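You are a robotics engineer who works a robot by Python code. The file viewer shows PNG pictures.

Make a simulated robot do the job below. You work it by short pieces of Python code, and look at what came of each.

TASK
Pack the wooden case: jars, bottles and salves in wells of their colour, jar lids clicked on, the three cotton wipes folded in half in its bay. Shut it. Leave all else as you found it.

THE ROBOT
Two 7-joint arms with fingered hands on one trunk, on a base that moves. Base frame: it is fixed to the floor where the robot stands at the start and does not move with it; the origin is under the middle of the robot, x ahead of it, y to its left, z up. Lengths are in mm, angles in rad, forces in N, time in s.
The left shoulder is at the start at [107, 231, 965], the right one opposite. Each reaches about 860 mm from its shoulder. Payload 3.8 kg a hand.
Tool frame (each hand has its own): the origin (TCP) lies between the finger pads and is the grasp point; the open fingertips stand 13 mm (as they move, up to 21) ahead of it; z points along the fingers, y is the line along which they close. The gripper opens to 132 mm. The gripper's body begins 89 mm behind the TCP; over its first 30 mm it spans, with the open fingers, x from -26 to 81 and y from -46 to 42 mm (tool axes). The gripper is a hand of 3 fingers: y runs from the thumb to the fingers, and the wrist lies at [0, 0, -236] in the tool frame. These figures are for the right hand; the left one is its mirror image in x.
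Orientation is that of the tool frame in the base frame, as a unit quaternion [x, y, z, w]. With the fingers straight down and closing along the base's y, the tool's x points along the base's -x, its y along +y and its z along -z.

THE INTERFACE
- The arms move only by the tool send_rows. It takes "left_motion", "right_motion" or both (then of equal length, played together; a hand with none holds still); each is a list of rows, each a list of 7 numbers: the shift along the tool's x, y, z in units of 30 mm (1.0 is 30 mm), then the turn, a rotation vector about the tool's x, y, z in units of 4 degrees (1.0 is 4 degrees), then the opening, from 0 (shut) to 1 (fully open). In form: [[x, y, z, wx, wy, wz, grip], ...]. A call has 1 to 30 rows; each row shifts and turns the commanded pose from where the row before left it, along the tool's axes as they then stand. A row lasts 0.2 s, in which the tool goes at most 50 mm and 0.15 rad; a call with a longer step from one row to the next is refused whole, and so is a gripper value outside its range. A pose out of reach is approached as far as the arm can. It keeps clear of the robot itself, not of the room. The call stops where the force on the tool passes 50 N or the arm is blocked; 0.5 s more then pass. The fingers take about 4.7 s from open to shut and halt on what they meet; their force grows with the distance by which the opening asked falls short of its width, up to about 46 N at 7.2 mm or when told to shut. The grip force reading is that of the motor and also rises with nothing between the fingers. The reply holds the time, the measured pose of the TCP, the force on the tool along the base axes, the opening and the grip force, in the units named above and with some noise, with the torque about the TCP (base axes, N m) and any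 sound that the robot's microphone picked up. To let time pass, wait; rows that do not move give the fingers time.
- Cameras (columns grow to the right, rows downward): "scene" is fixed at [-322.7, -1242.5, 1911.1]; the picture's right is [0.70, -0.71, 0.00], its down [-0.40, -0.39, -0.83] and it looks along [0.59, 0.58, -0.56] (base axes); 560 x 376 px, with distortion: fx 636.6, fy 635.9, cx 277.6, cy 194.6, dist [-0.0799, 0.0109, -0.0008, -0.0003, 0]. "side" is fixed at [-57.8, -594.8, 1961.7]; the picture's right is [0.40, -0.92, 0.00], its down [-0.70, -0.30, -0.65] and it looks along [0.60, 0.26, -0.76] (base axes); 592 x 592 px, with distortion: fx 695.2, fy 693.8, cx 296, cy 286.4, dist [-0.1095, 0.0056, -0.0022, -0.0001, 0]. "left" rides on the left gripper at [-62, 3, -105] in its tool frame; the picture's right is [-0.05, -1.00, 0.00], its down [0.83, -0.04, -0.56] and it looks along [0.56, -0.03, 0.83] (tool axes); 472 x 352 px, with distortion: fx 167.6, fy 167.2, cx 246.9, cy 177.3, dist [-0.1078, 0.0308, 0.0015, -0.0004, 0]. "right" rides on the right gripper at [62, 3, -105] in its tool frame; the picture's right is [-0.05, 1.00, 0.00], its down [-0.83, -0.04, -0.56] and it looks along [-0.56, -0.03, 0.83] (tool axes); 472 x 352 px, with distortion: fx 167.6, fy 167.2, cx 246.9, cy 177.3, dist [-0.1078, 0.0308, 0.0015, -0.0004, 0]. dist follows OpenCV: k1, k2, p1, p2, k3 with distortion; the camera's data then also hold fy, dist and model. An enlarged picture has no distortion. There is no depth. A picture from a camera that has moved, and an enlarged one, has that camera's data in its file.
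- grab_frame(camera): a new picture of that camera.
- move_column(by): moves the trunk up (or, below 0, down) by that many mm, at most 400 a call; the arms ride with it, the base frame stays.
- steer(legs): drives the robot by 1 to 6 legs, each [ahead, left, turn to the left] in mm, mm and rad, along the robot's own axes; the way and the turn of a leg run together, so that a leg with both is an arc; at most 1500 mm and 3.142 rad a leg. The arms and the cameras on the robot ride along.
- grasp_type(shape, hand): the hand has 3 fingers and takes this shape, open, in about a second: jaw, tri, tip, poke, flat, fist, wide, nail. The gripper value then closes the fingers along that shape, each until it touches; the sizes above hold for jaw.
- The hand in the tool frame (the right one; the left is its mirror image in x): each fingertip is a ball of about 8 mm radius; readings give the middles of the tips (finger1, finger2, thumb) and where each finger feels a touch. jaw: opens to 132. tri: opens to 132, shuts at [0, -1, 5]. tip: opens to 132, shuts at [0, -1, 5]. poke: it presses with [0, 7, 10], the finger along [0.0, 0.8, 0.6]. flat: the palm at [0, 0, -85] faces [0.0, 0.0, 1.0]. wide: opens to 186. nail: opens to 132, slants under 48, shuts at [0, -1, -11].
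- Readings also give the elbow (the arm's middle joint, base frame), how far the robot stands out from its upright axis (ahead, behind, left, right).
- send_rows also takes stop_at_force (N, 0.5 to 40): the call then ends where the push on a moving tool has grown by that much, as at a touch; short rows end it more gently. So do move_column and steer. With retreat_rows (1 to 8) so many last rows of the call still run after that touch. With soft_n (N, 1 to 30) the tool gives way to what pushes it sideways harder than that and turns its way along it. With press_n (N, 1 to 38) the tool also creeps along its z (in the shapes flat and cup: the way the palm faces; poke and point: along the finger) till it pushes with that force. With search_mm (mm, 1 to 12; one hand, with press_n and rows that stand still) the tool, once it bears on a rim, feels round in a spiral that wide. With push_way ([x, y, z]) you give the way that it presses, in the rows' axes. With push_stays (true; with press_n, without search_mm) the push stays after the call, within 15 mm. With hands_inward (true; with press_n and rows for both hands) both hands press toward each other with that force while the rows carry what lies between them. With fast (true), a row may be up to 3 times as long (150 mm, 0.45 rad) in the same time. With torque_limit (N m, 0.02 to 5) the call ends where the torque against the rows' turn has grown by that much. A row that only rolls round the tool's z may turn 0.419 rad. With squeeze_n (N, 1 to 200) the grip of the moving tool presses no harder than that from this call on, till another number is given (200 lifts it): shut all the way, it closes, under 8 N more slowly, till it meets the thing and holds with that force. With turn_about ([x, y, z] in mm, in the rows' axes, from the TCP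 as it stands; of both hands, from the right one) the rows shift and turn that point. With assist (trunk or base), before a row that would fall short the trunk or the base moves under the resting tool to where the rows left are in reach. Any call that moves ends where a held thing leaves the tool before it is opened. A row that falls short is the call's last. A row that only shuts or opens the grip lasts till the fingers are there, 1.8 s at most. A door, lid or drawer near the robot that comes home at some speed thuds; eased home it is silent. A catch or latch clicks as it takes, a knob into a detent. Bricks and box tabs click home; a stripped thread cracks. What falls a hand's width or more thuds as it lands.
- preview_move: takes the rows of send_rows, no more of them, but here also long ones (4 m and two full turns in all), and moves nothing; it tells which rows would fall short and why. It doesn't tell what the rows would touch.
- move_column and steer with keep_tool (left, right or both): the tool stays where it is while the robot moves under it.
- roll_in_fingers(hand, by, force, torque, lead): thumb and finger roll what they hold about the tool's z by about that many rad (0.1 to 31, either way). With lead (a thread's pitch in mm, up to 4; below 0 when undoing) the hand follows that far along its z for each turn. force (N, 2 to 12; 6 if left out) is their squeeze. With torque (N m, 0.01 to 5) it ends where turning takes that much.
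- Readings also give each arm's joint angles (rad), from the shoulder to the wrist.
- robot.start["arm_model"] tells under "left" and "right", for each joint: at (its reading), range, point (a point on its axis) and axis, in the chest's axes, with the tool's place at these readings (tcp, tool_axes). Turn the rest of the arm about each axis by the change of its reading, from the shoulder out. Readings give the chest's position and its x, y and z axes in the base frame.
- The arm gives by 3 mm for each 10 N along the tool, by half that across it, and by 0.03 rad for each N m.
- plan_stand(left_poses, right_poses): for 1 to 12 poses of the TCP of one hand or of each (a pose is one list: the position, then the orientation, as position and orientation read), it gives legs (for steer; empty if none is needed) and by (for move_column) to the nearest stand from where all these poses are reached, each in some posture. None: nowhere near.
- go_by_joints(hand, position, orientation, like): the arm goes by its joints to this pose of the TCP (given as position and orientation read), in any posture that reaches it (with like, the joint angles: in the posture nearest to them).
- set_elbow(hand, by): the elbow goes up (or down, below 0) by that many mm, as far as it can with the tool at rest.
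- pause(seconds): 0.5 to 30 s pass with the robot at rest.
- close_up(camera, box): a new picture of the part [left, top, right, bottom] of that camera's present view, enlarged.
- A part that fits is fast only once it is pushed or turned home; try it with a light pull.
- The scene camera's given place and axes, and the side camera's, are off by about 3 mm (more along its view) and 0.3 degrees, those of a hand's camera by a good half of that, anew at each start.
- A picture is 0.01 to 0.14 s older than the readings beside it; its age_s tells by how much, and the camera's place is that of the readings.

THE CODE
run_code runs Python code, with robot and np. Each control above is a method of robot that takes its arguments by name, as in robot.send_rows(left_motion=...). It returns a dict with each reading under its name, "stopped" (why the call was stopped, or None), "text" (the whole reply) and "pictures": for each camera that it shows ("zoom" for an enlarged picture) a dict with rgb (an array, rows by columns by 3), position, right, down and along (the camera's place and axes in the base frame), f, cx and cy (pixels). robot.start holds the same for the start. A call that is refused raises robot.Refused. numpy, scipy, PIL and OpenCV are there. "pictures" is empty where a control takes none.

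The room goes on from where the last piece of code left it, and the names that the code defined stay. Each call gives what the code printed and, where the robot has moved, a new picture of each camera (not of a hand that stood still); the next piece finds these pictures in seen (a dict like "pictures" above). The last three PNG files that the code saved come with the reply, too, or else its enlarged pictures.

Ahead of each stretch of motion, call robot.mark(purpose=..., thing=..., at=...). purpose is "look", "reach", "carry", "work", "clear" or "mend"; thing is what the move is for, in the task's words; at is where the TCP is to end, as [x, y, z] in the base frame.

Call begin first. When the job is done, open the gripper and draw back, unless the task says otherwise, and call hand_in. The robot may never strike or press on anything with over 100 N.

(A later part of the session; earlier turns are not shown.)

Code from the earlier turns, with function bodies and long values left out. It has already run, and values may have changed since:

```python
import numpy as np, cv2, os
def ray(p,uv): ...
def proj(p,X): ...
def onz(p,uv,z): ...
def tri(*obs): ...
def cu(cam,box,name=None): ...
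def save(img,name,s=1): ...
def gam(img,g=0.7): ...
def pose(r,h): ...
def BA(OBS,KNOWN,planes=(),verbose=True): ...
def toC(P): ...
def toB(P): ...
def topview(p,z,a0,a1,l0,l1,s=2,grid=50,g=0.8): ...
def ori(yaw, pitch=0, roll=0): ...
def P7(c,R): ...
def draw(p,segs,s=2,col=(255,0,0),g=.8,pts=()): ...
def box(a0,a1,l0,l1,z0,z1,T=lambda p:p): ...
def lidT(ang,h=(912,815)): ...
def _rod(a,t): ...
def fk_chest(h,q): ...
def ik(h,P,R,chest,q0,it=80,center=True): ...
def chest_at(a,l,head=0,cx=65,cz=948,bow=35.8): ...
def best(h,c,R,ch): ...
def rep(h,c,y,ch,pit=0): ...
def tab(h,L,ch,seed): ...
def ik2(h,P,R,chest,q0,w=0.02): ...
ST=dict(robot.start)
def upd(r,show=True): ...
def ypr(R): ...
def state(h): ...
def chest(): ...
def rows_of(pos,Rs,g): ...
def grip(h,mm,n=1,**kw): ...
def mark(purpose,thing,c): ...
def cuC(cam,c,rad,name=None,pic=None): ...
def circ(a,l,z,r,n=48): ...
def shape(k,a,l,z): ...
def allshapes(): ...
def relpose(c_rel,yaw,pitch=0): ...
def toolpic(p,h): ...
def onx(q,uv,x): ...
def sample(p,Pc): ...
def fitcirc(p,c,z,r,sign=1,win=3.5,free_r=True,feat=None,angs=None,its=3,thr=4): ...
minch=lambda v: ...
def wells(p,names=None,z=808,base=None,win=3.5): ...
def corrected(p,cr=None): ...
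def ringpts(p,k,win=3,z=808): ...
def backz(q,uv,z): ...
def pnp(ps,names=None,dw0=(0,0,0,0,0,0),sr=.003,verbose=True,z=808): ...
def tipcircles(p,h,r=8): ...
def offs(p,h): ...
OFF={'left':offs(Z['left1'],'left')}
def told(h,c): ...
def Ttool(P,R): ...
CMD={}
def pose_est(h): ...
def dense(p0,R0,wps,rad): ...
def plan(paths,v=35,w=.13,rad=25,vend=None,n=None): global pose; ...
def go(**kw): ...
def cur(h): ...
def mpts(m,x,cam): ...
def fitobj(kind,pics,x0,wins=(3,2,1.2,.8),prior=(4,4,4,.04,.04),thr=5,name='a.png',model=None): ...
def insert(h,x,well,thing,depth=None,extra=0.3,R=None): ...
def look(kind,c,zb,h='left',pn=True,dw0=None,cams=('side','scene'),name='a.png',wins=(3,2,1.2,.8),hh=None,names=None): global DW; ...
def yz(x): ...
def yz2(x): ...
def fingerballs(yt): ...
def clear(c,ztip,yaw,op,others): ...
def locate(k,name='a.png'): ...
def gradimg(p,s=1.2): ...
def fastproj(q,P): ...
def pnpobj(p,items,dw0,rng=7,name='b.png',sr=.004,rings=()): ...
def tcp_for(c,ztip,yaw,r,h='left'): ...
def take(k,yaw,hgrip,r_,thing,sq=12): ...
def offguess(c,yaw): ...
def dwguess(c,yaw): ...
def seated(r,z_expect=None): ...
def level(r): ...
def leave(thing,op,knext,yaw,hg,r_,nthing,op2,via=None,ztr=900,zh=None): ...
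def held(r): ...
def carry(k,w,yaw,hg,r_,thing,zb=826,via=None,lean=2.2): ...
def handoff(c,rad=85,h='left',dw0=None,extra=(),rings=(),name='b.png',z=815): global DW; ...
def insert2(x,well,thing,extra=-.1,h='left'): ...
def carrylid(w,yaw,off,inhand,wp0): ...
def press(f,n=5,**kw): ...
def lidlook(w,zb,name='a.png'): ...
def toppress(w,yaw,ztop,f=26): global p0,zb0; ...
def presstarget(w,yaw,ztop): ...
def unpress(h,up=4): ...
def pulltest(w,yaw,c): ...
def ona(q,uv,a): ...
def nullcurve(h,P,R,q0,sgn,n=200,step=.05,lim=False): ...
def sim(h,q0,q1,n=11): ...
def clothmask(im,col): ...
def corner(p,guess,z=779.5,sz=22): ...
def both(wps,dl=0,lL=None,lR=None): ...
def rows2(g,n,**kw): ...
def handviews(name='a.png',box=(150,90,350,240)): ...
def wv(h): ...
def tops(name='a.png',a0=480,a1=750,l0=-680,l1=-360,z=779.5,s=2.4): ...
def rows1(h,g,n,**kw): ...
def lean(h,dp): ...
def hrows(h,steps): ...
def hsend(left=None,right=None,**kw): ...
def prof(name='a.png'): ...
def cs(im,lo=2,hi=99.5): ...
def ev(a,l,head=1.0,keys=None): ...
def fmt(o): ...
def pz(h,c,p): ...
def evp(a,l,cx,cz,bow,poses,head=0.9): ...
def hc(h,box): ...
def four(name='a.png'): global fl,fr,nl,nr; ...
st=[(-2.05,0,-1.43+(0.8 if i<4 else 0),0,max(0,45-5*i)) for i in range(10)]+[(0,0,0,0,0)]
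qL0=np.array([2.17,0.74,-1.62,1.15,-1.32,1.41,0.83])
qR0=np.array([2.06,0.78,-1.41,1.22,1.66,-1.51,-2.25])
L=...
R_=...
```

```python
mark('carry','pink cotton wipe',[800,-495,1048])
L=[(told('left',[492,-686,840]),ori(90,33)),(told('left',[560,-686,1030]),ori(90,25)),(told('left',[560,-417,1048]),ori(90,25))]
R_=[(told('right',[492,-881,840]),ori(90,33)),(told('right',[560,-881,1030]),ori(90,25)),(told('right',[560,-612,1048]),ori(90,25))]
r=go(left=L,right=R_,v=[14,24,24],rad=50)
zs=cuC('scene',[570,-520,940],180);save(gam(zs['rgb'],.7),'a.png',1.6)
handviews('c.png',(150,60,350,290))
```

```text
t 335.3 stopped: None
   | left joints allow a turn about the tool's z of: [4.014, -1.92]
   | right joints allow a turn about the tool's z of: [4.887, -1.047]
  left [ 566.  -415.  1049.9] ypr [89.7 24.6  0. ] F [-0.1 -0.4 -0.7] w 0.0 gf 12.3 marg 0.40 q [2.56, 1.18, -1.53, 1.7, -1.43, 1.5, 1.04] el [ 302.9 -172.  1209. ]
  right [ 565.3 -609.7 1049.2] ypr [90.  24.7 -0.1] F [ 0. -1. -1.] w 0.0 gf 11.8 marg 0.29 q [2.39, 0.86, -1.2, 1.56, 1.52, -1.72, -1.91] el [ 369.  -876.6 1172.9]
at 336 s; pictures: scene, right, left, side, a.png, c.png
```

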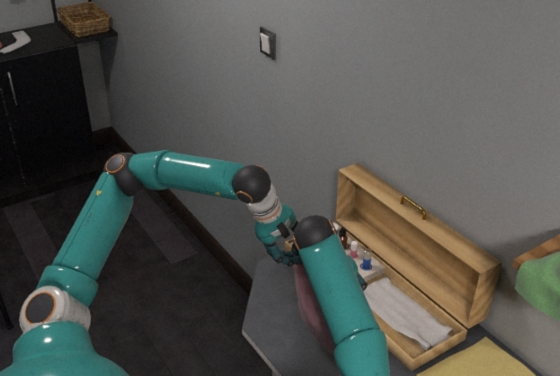

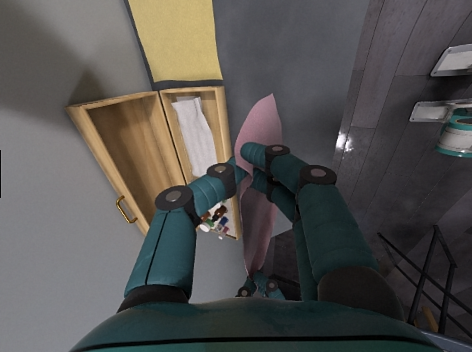

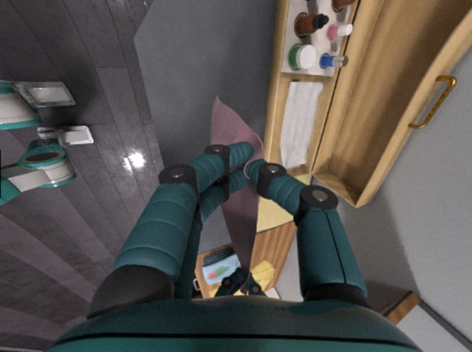

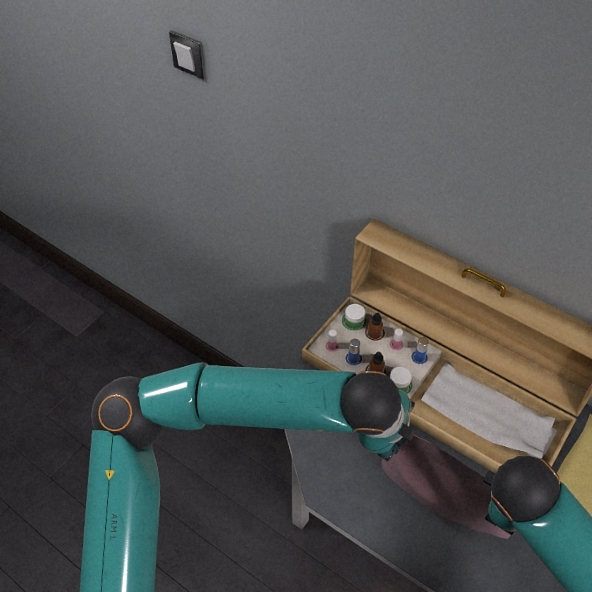

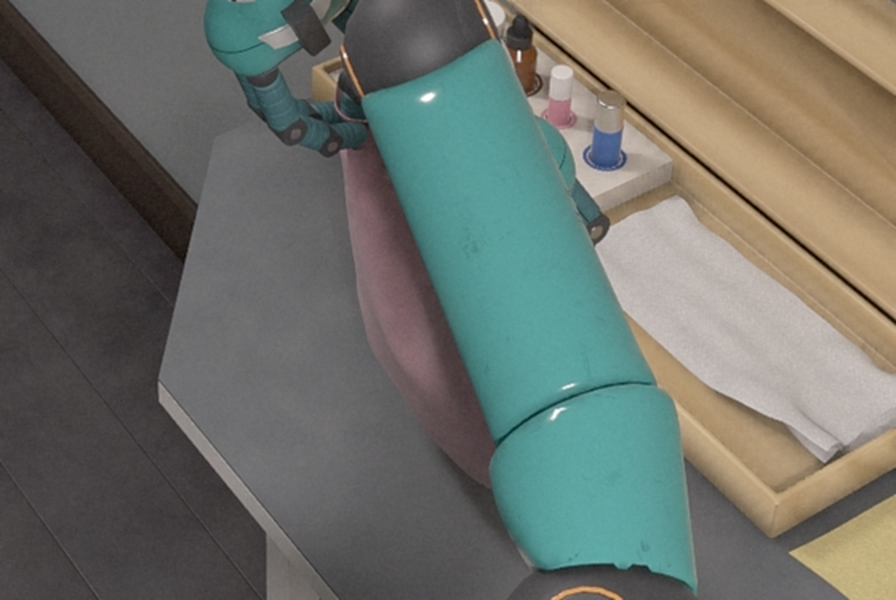

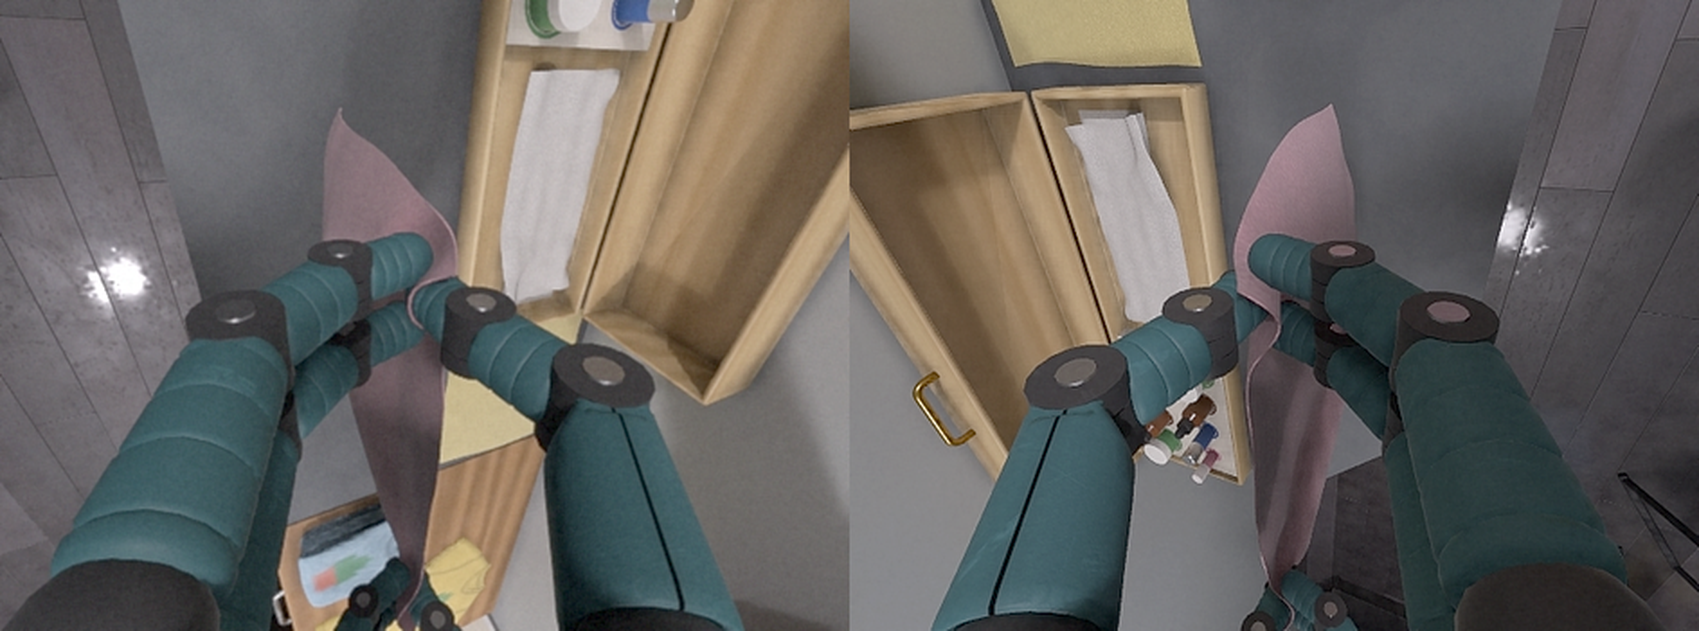

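```python
r=robot.steer(legs=[[240,15.5,0]]);upd(r);CMD.clear()
print(toC([*ST['robot x, y, heading'][:2],0]),ST['robot x, y, heading'][2])
OFF['left']=np.array([-5.5,-3.,-4.]);OFF['right']=np.array([-3.3,-2.,-3.])
z2=cuC('side',[810,-500,920],200);save(gam(z2['rgb'],.7),'b.png',1.6)
zs=cuC('scene',[810,-500,920],170);save(gam(zs['rgb'],.7),'a.png',1.8)
hl=hc('left',[150,60,350,260]);hr=hc('right',[150,60,350,260]);save(np.hstack([gam(hl['rgb'],.7),gam(hr['rgb'],.7)]),'c.png',1.8)
```

```text
t 337.9 stopped: None
  left [ 810.2 -407.8 1050.1] ypr [88.9 24.9 -0.5] F [-0.2 -0.9 -0.8] w 0.0 gf 11.8 marg 0.40 q [2.56, 1.19, -1.53, 1.7, -1.44, 1.49, 1.05] el [ 549.2 -159.9 1208.7]
  right [ 806.5 -602.4 1049. ] ypr [89.2 24.8 -0.5] F [ 0.1 -0.8 -1.1] w 0.0 gf 11.8 marg 0.29 q [2.39, 0.86, -1.2, 1.56, 1.52, -1.72, -1.91] el [ 605.9 -867.7 1173. ]
[ 219.2 -554.5    0. ] -0.223
at 339 s; pictures: scene, right, left, side, b.png, a.png, c.png
```

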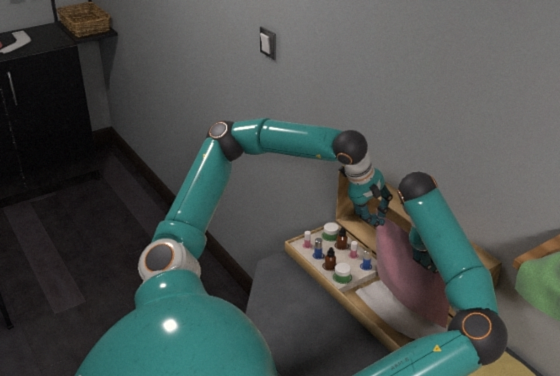

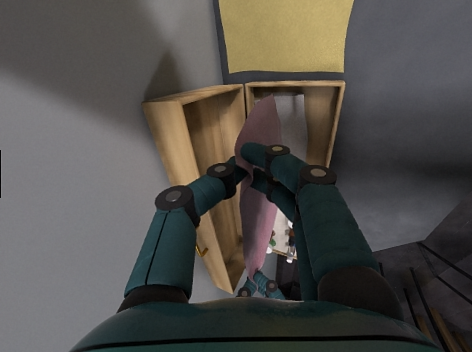

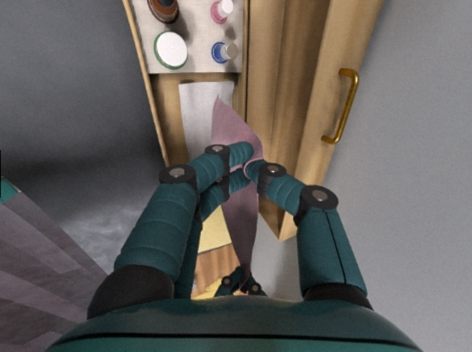

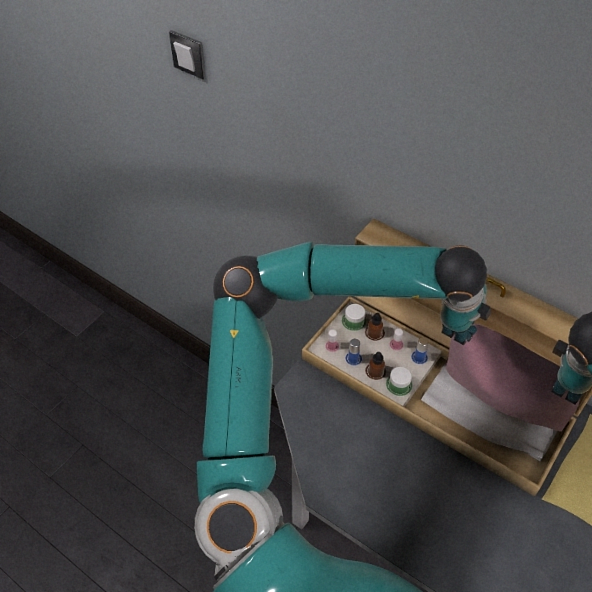

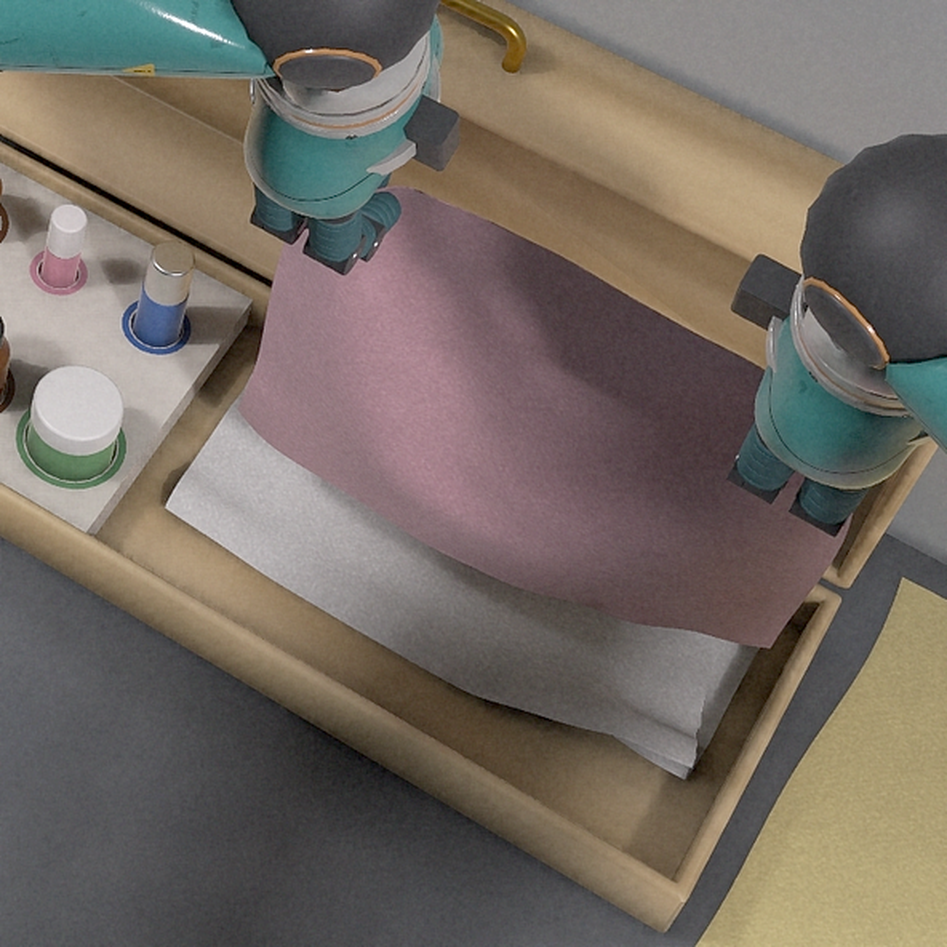

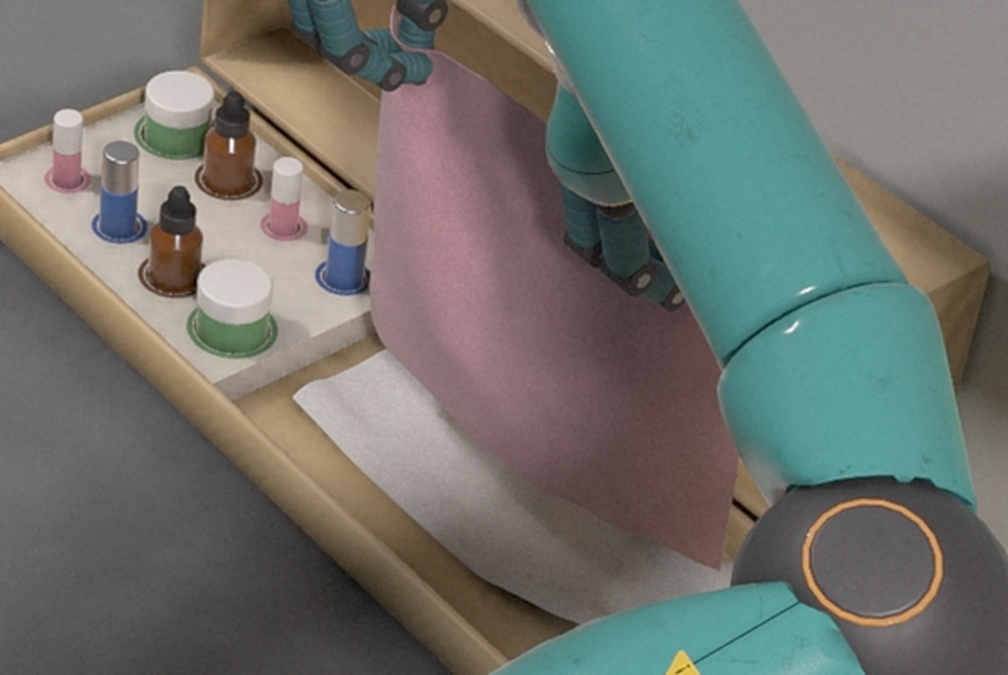

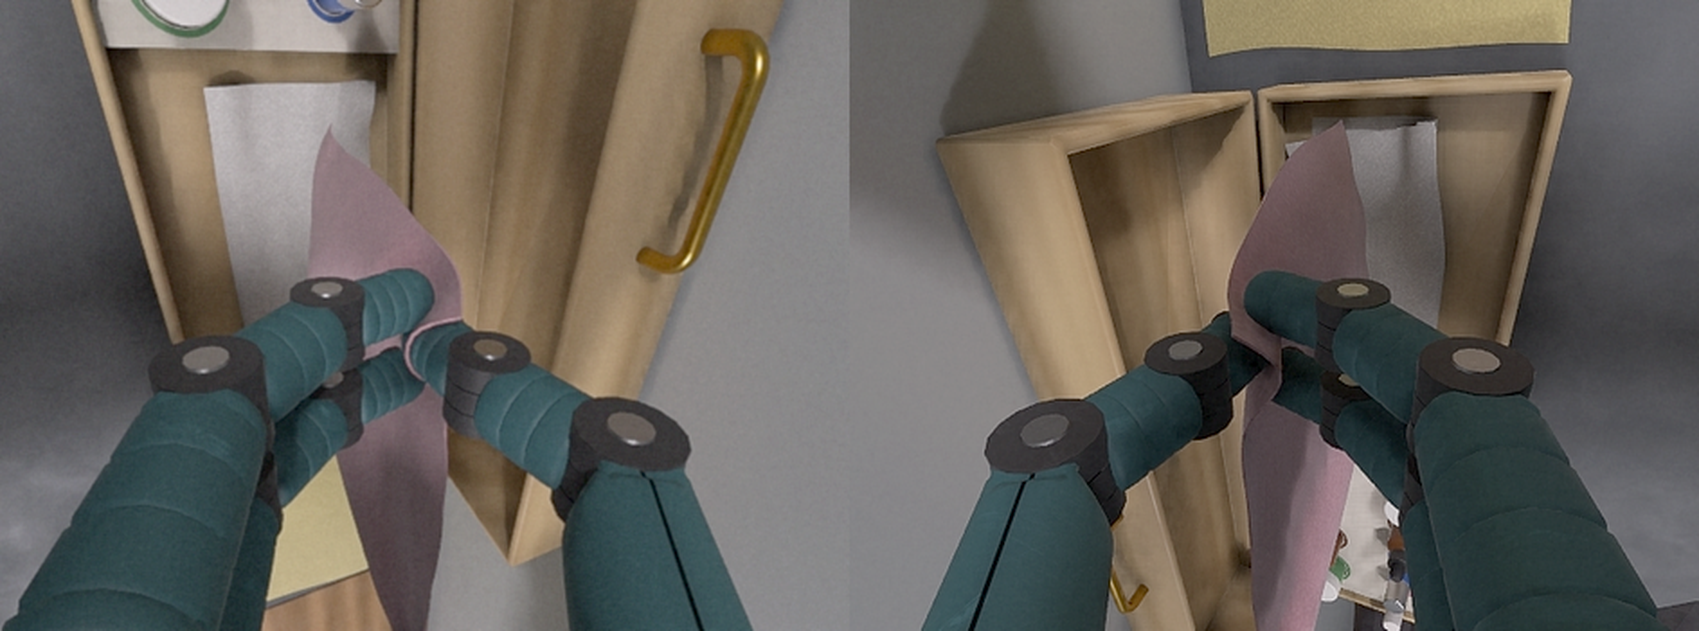

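```python
qd=corrected(z2);qs=corrected(zs)
X,e=tri((qd,np.array([768,648])/1.6),(qs,np.array([720,570])/1.8));print('BR',toC(X),e)
X,e=tri((qd,np.array([768,648])/1.6),(corrected(hr),np.array([1343-849.6,120])/1.8));print('BR',toC(X),e)
X,e=tri((qd,np.array([240,413])/1.6),(qs,np.array([385,348])/1.8));print('BL-ish',toC(X),e)
for v in[(255,372),(248,390),(240,410)]:
    X,e=tri((qd,np.array(v)/1.6),(corrected(hl),np.array([331,123])/1.8));print('BL',v,toC(X),e)
for v in[(400,525),(480,572),(600,610),(690,630)]:
    print(v,toC(onz(qd,np.array(v)/1.6,832)))
print(cur('left')+OFF['left'],cur('right')+OFF['right'])
```

```text
BR [ 849.9 -628.2  842.4] [0.2 0.2]
BR [ 847.2 -629.2  844.9] [1.3 1.3]
BL-ish [ 849.9 -381.8  802.1] [0.6 0.6]
BL (255, 372) [ 844.1 -385.8  846.7] [1.3 1.3]
BL (248, 390) [ 847.7 -386.2  828.8] [3.8 3.8]
BL (240, 410) [ 851.6 -386.7  808.8] [6.7 6.7]
(400, 525) [ 818.8 -472.9  832. ]
(480, 572) [ 818.  -511.9  832. ]
(600, 610) [ 831.4 -562.3  832. ]
(690, 630) [ 845.3 -597.8  832. ]
[ 804.7 -410.8 1046.1] [ 803.2 -604.4 1046. ]
at 339 s; pictures: none, as the robot has not moved
```

```python
mark('work','pink cotton wipe',[770,-499,899])
wps=[(878,1036,20),(880,1006,20),(842,976,18),(770,899,14)]
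L,R_=both(wps,lL=-402,lR=-595.5)
go(left=L,right=R_,v=[20,14,16,16],rad=12,preview=True)
r=go(left=L,right=R_,v=[20,14,16,16],rad=12)
z2=cuC('side',[825,-500,800],170);save(gam(z2['rgb'],.7),'b.png',1.6)
tops('a.png',730,930,-660,-350,794,2.4)
handviews('c.png',(150,60,350,260))
```

```text
18 rows; every row is in reach
left fingertips at the last pose, as now bent (base frame): [[670.0, -546.0, 897.0], [665.0, -570.0, 897.0], [676.0, -560.0, 900.0]]
right fingertips at the last pose, as now bent (base frame): [[620.0, -759.0, 895.0], [624.0, -735.0, 895.0], [632.0, -749.0, 899.0]]
t 343.1 stopped: None
   | left joints allow a turn about the tool's z of: [4.189, -1.745]
   | right joints allow a turn about the tool's z of: [4.887, -1.047]
  left [ 774.9 -398.8  902.7] ypr [90.1 13.7 -0.1] F [ 0.1 -0.7 -0.4] w 0.0 gf 11.7 marg 0.63 q [2.34, 1.21, -1.6, 1.88, -1.47, 1.36, 1.17] el [ 566.5 -141.9 1155.9]
  right [ 774.1 -593.7  901.7] ypr [89.9 14.1  0.2] F [-0.  -0.3 -0.4] w 0.0 gf 12.2 marg 0.40 q [2.14, 0.84, -1.24, 1.71, 1.5, -1.61, -1.8] el [ 625.5 -877.8 1099. ]
at 343 s; pictures: scene, right, left, side, b.png, a.png, c.png
```

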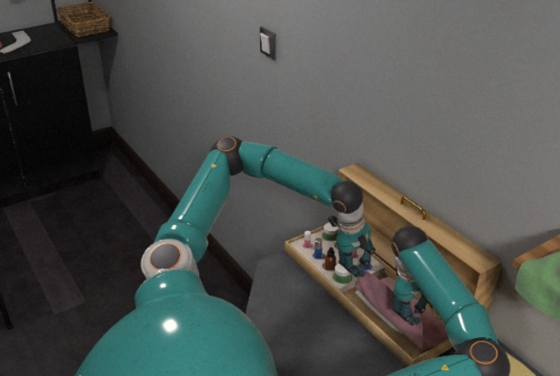

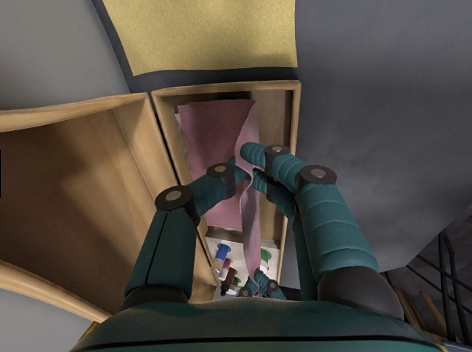

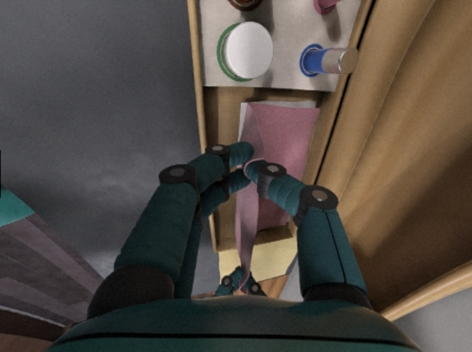

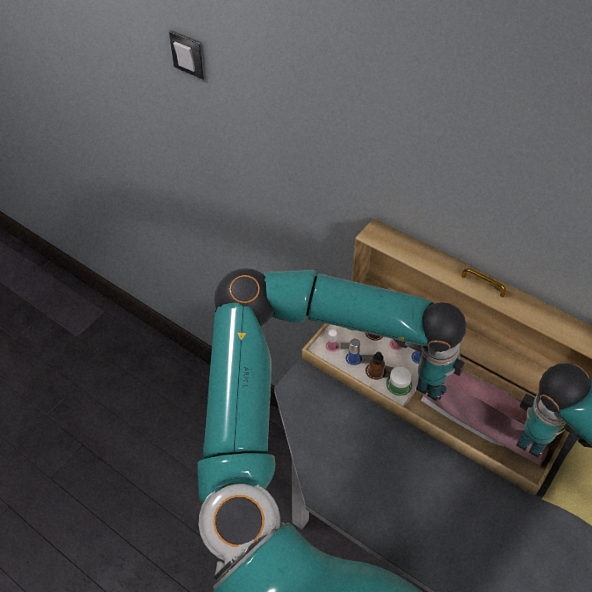

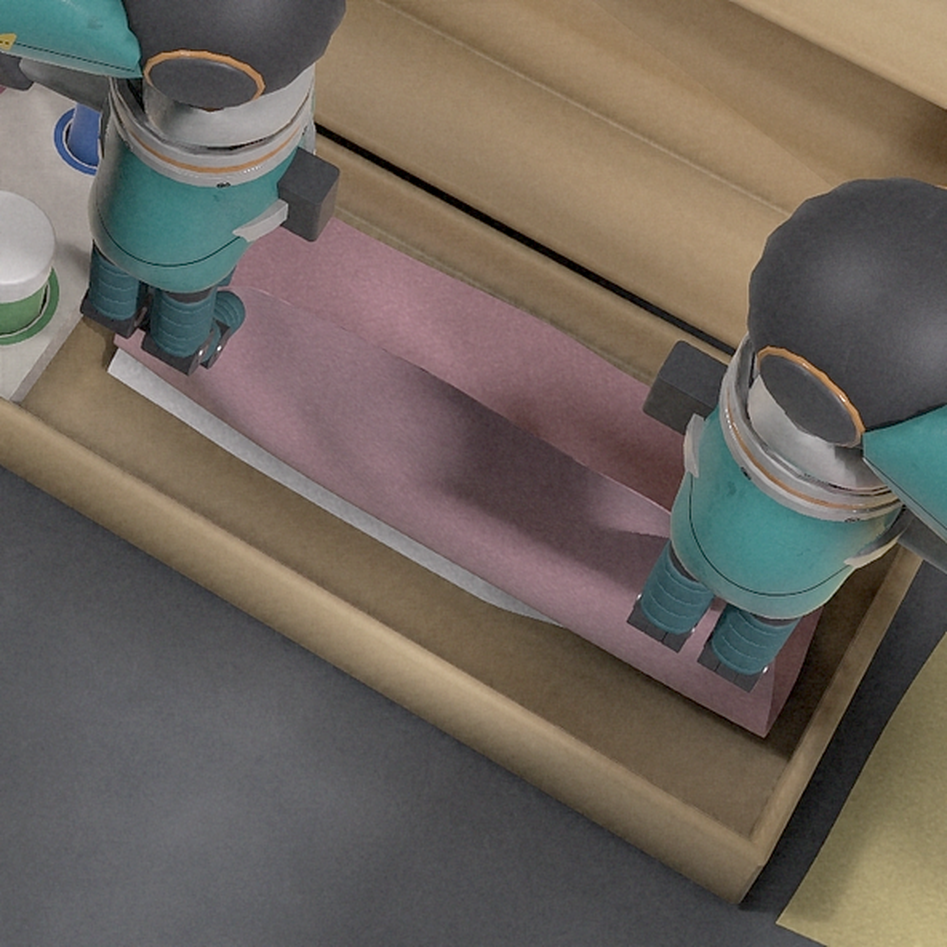

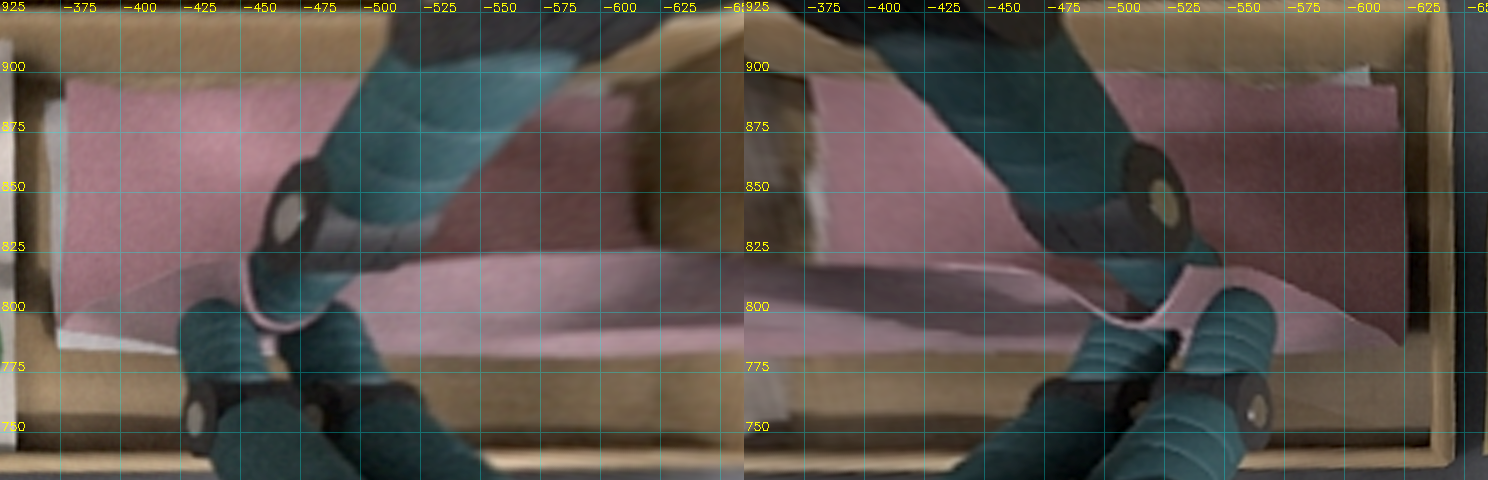

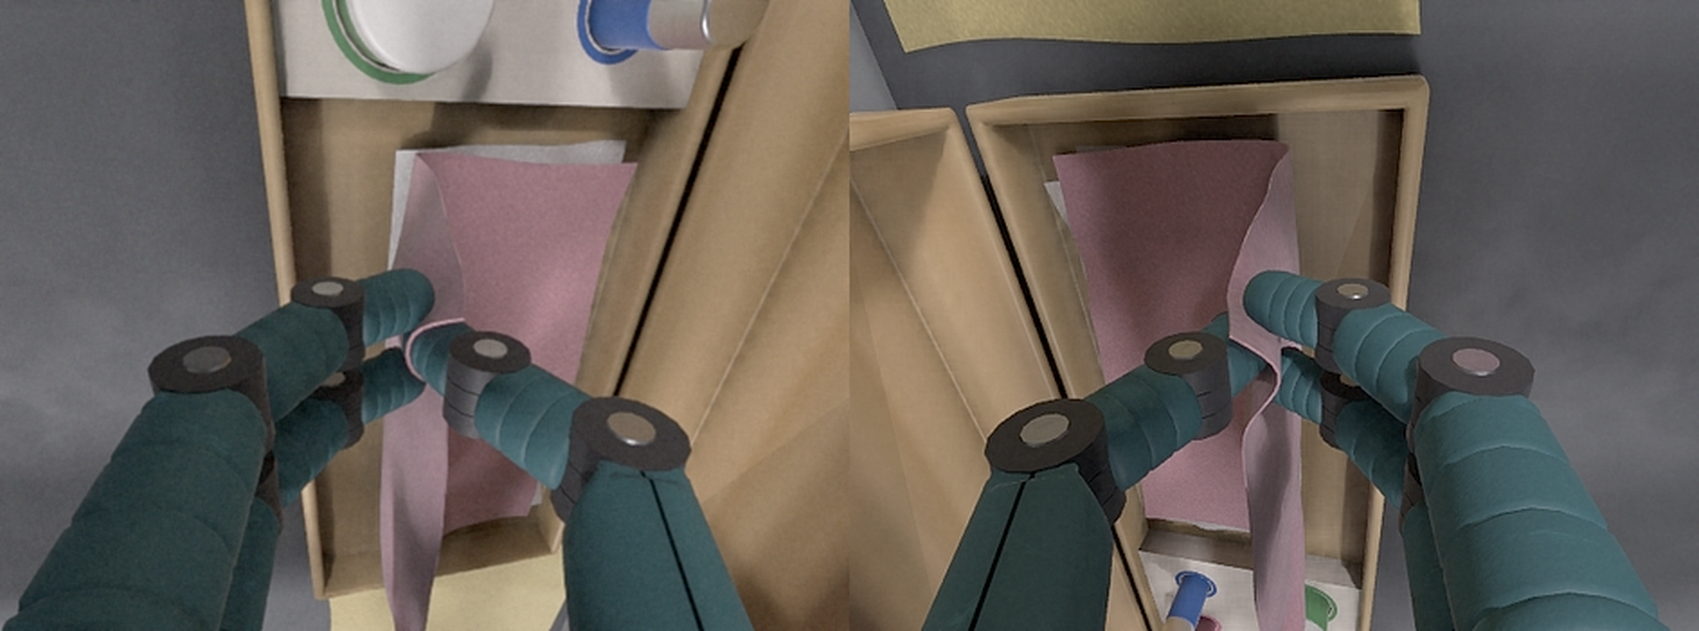

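```python
mark('work','pink cotton wipe',[868,-499,816])
wps=[(812,887,10),(848,860,6),(868,817,3)]
L,R_=both(wps,lL=-401.5,lR=-596)
r=go(left=L,right=R_,v=[15,14,11],rad=25)
z2=cuC('side',[825,-500,800],170);save(gam(z2['rgb'],.7),'b.png',1.6)
tops('a.png',730,930,-660,-350,797,2.4)
handviews('c.png',(150,90,350,240))
```

```text
t 346.0 stopped: None
   | left joints allow a turn about the tool's z of: [3.665, -2.269]
   | right joints allow a turn about the tool's z of: [5.236, -0.698]
  left [ 873.3 -398.7  820.7] ypr [89.8  3.1 -0.1] F [ 0.7 -1.1  0.1] w 0.0 gf 12.3 marg 0.63 q [2.14, 0.89, -1.6, 1.19, -1.36, 1.38, 0.74] el [ 623.8 -219.3 1093.2]
  right [ 871.1 -593.6  820.4] ypr [90.   3.3  0.1] F [ 0.2 -0.2  0.1] w 0.0 gf 11.7 marg 0.45 q [2.05, 0.57, -1.29, 0.99, 1.53, -1.55, -2.28] el [ 641.2 -801.5 1049.9]
at 346 s; pictures: scene, right, left, side, b.png, a.png, c.png
```

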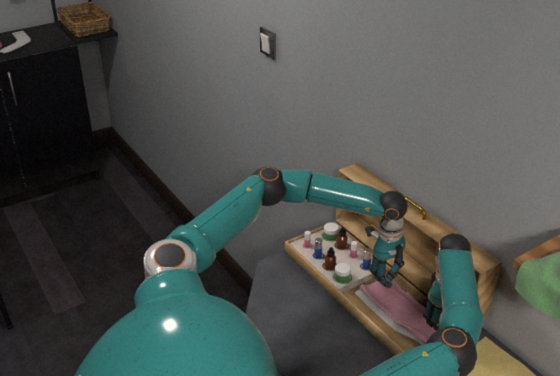

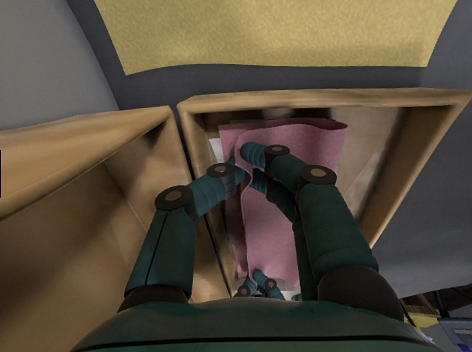

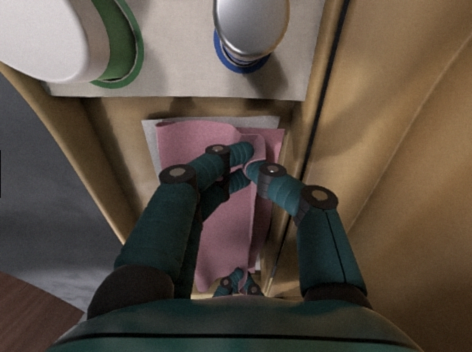

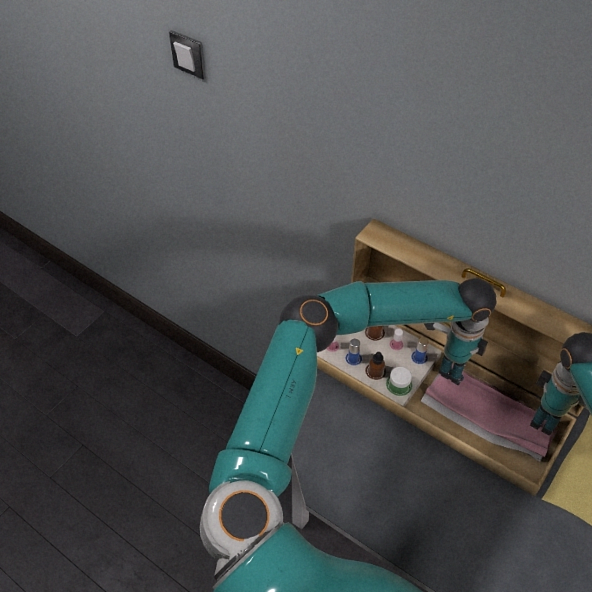

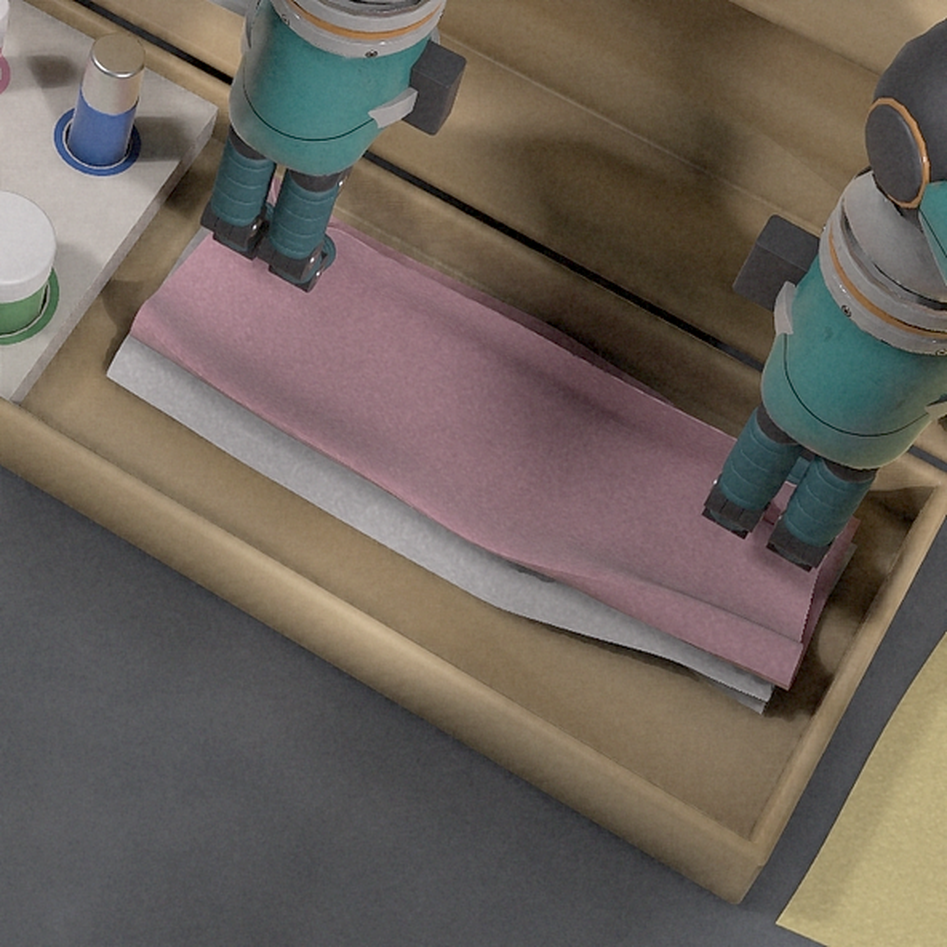

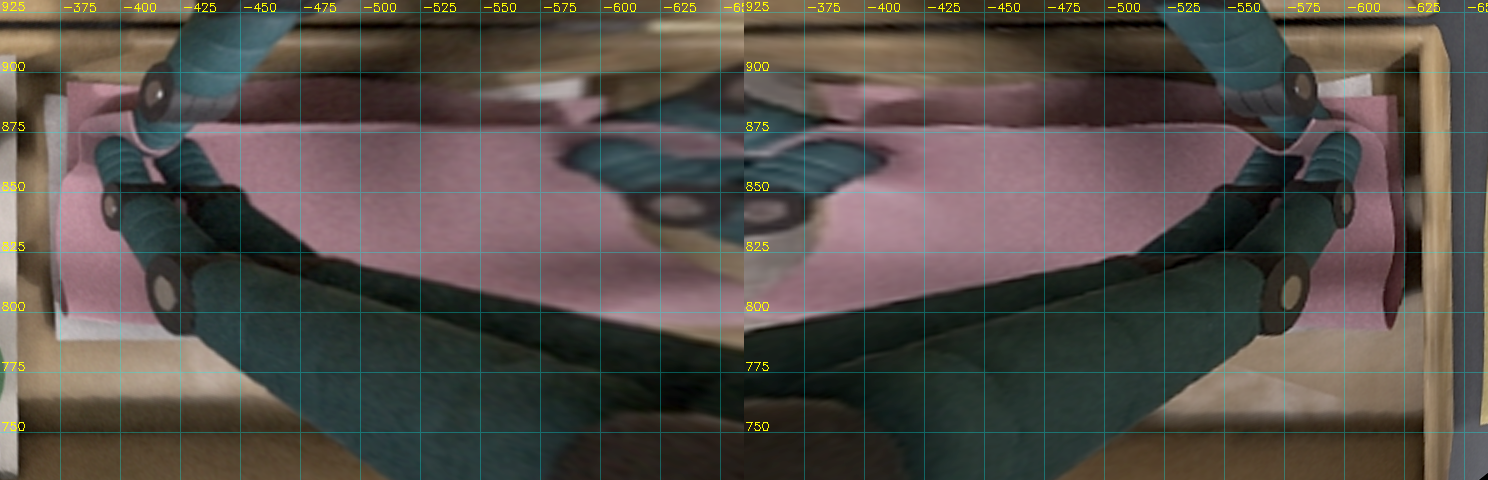

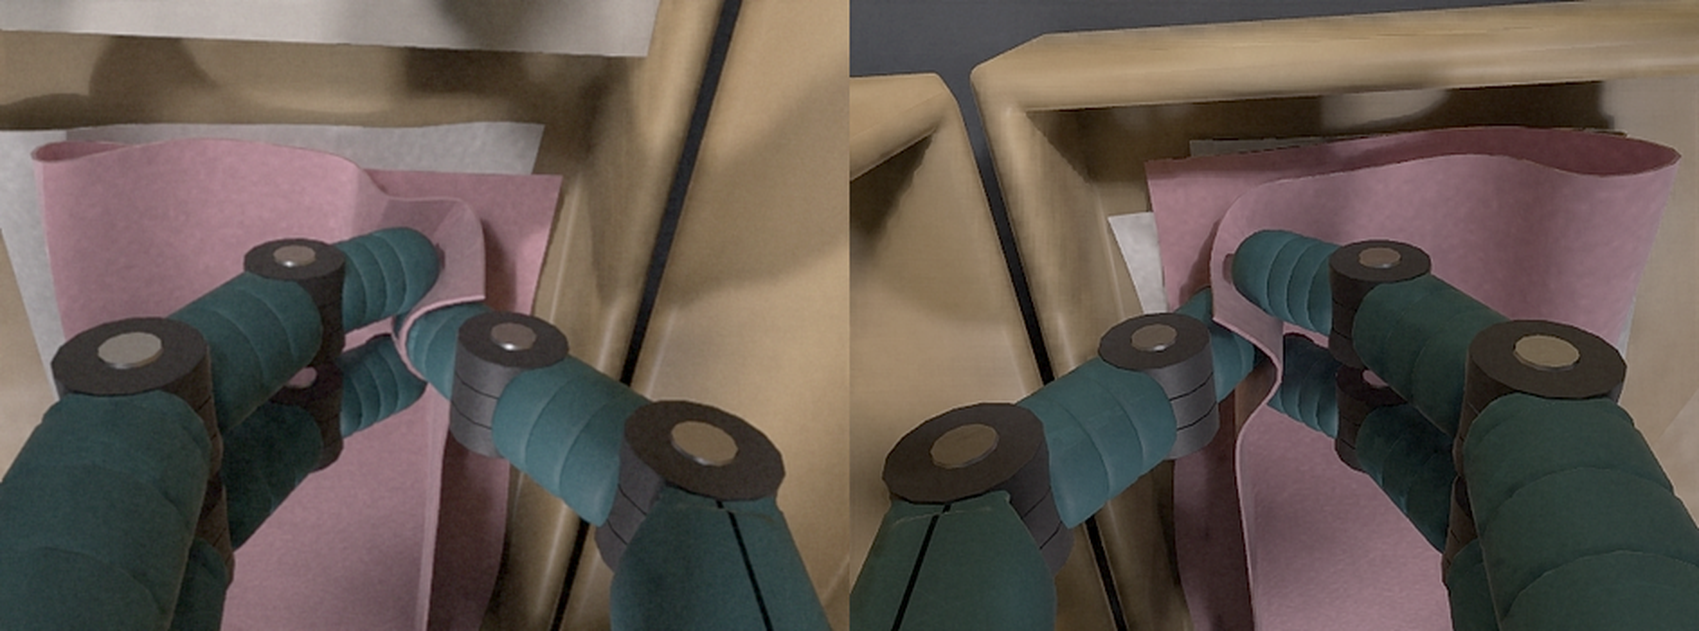

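```python
mark('clear','pink cotton wipe',[830,-499,890])
st=[(-4,0,1,0,0),(-3,0,0,0,0),(0,0,0,0,20),(0,0,0,0,20),(0,0,0,0,20),(0,0,0,0,20),(2,0,7,1,20),(1,0,13,2,22),(-5,0,18,2,28),(-12,0,18,2,34),(-14,0,12,0,40)]
r=hsend(left=st,right=st)
z2=cuC('side',[825,-500,800],170);save(gam(z2['rgb'],.7),'b.png',1.6)
tops('a.png',730,930,-660,-350,797,2.4)
```

```text
t 349.2 stopped: None
   | left joints allow a turn about the tool's z of: [3.84, -2.094]
   | right joints allow a turn about the tool's z of: [5.061, -0.873]
  left [ 838.1 -398.5  890.1] ypr [89.9 10.2  0.2] F [ 0.5 -0.5 -0.7] w 39.4 gf 0.2 marg 0.63 q [2.29, 1.07, -1.61, 1.53, -1.41, 1.38, 0.94] el [ 594.3 -178.7 1141.1]
  right [ 836.5 -594.2  889.9] ypr [90.1 10.3 -0.2] F [-0.  -0.8 -0.3] w 38.9 gf 0.1 marg 0.42 q [2.14, 0.73, -1.27, 1.36, 1.52, -1.59, -2.05] el [ 634.5 -843.8 1088.8]
at 349 s; pictures: scene, right, left, side, b.png, a.png
```

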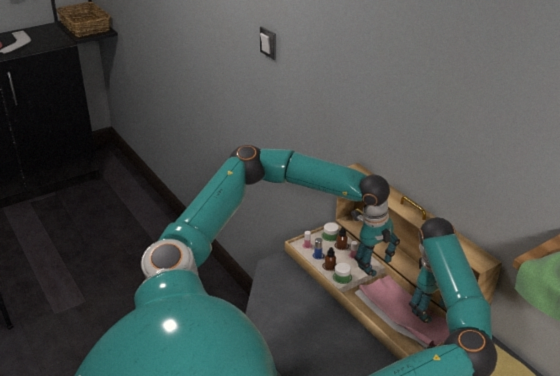

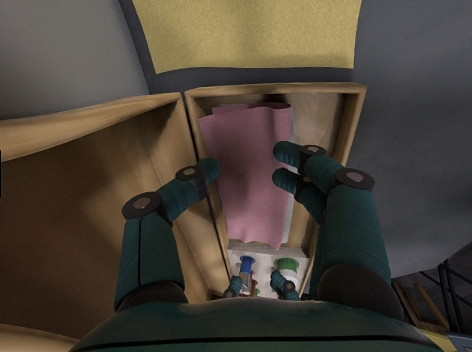

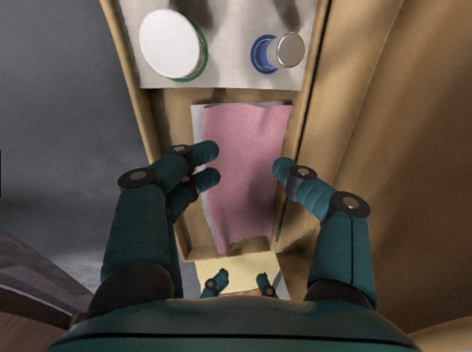

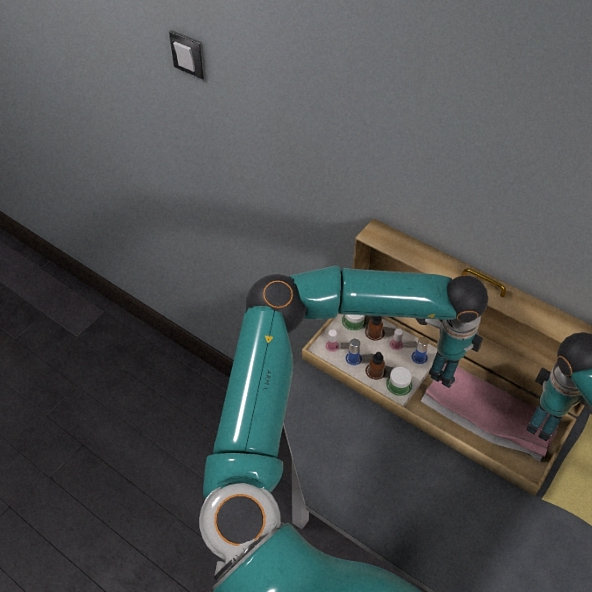

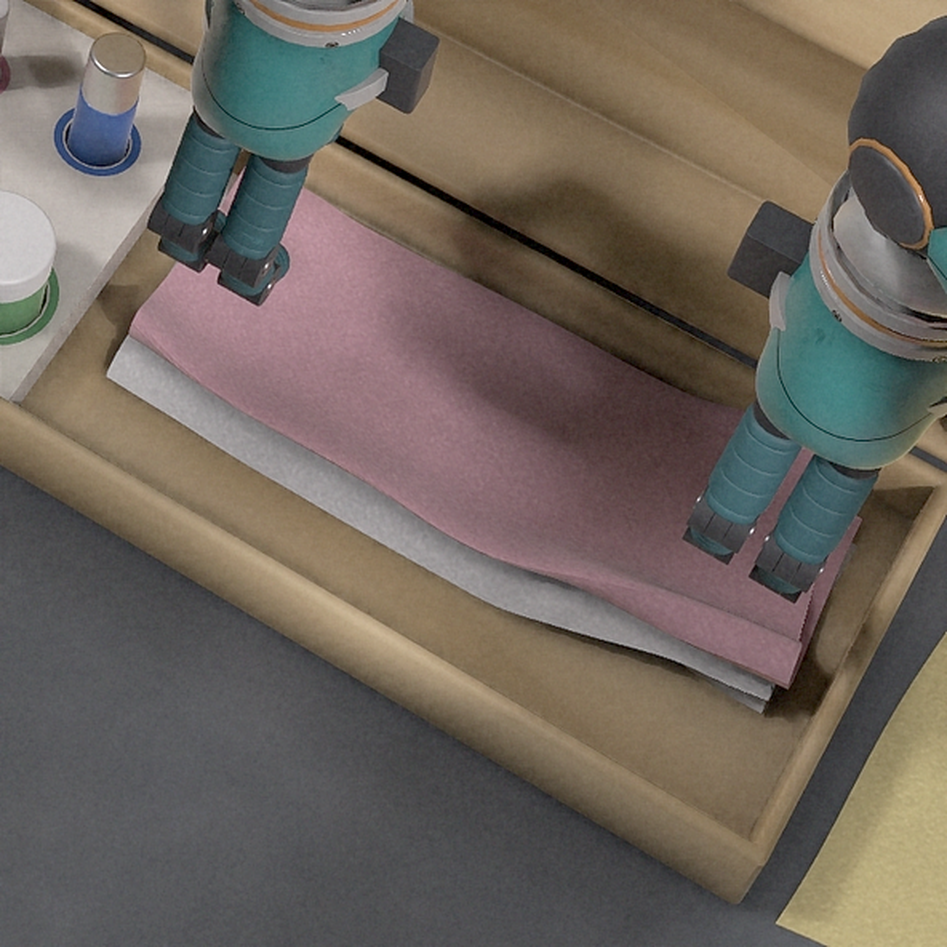

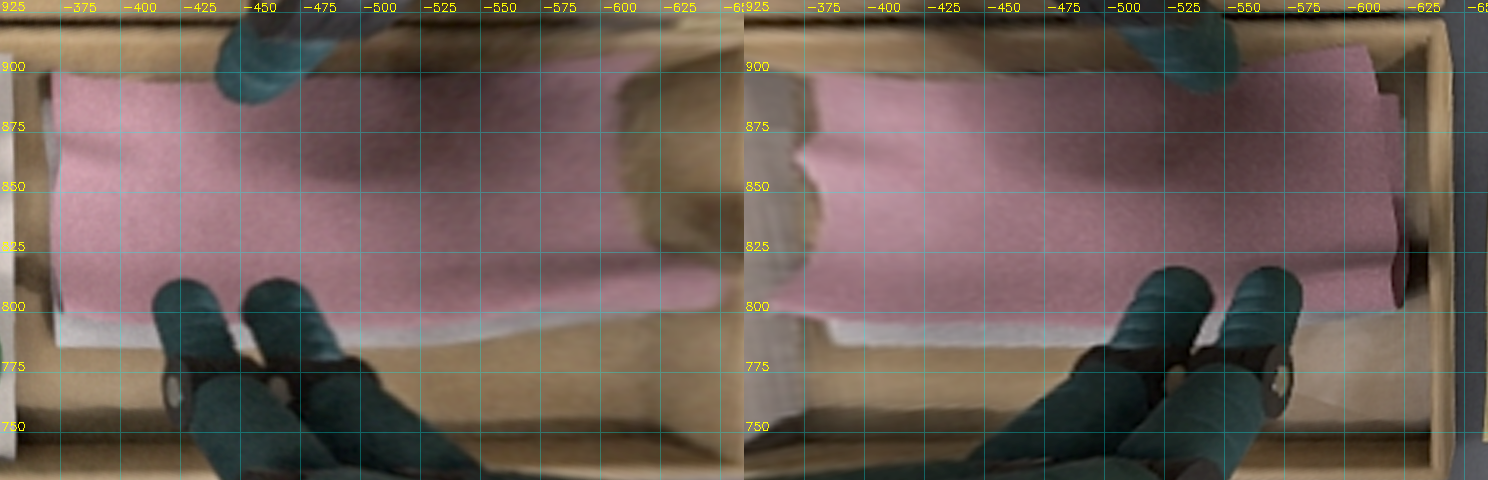

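```python
a_=hc('left',[195,215,295,275]);b_=hc('right',[185,85,305,150])
save(np.hstack([gam(a_['rgb'],.6),gam(b_['rgb'],.6)]),'a.png',1.9)
```

```text
at 349 s; pictures: a.png
```

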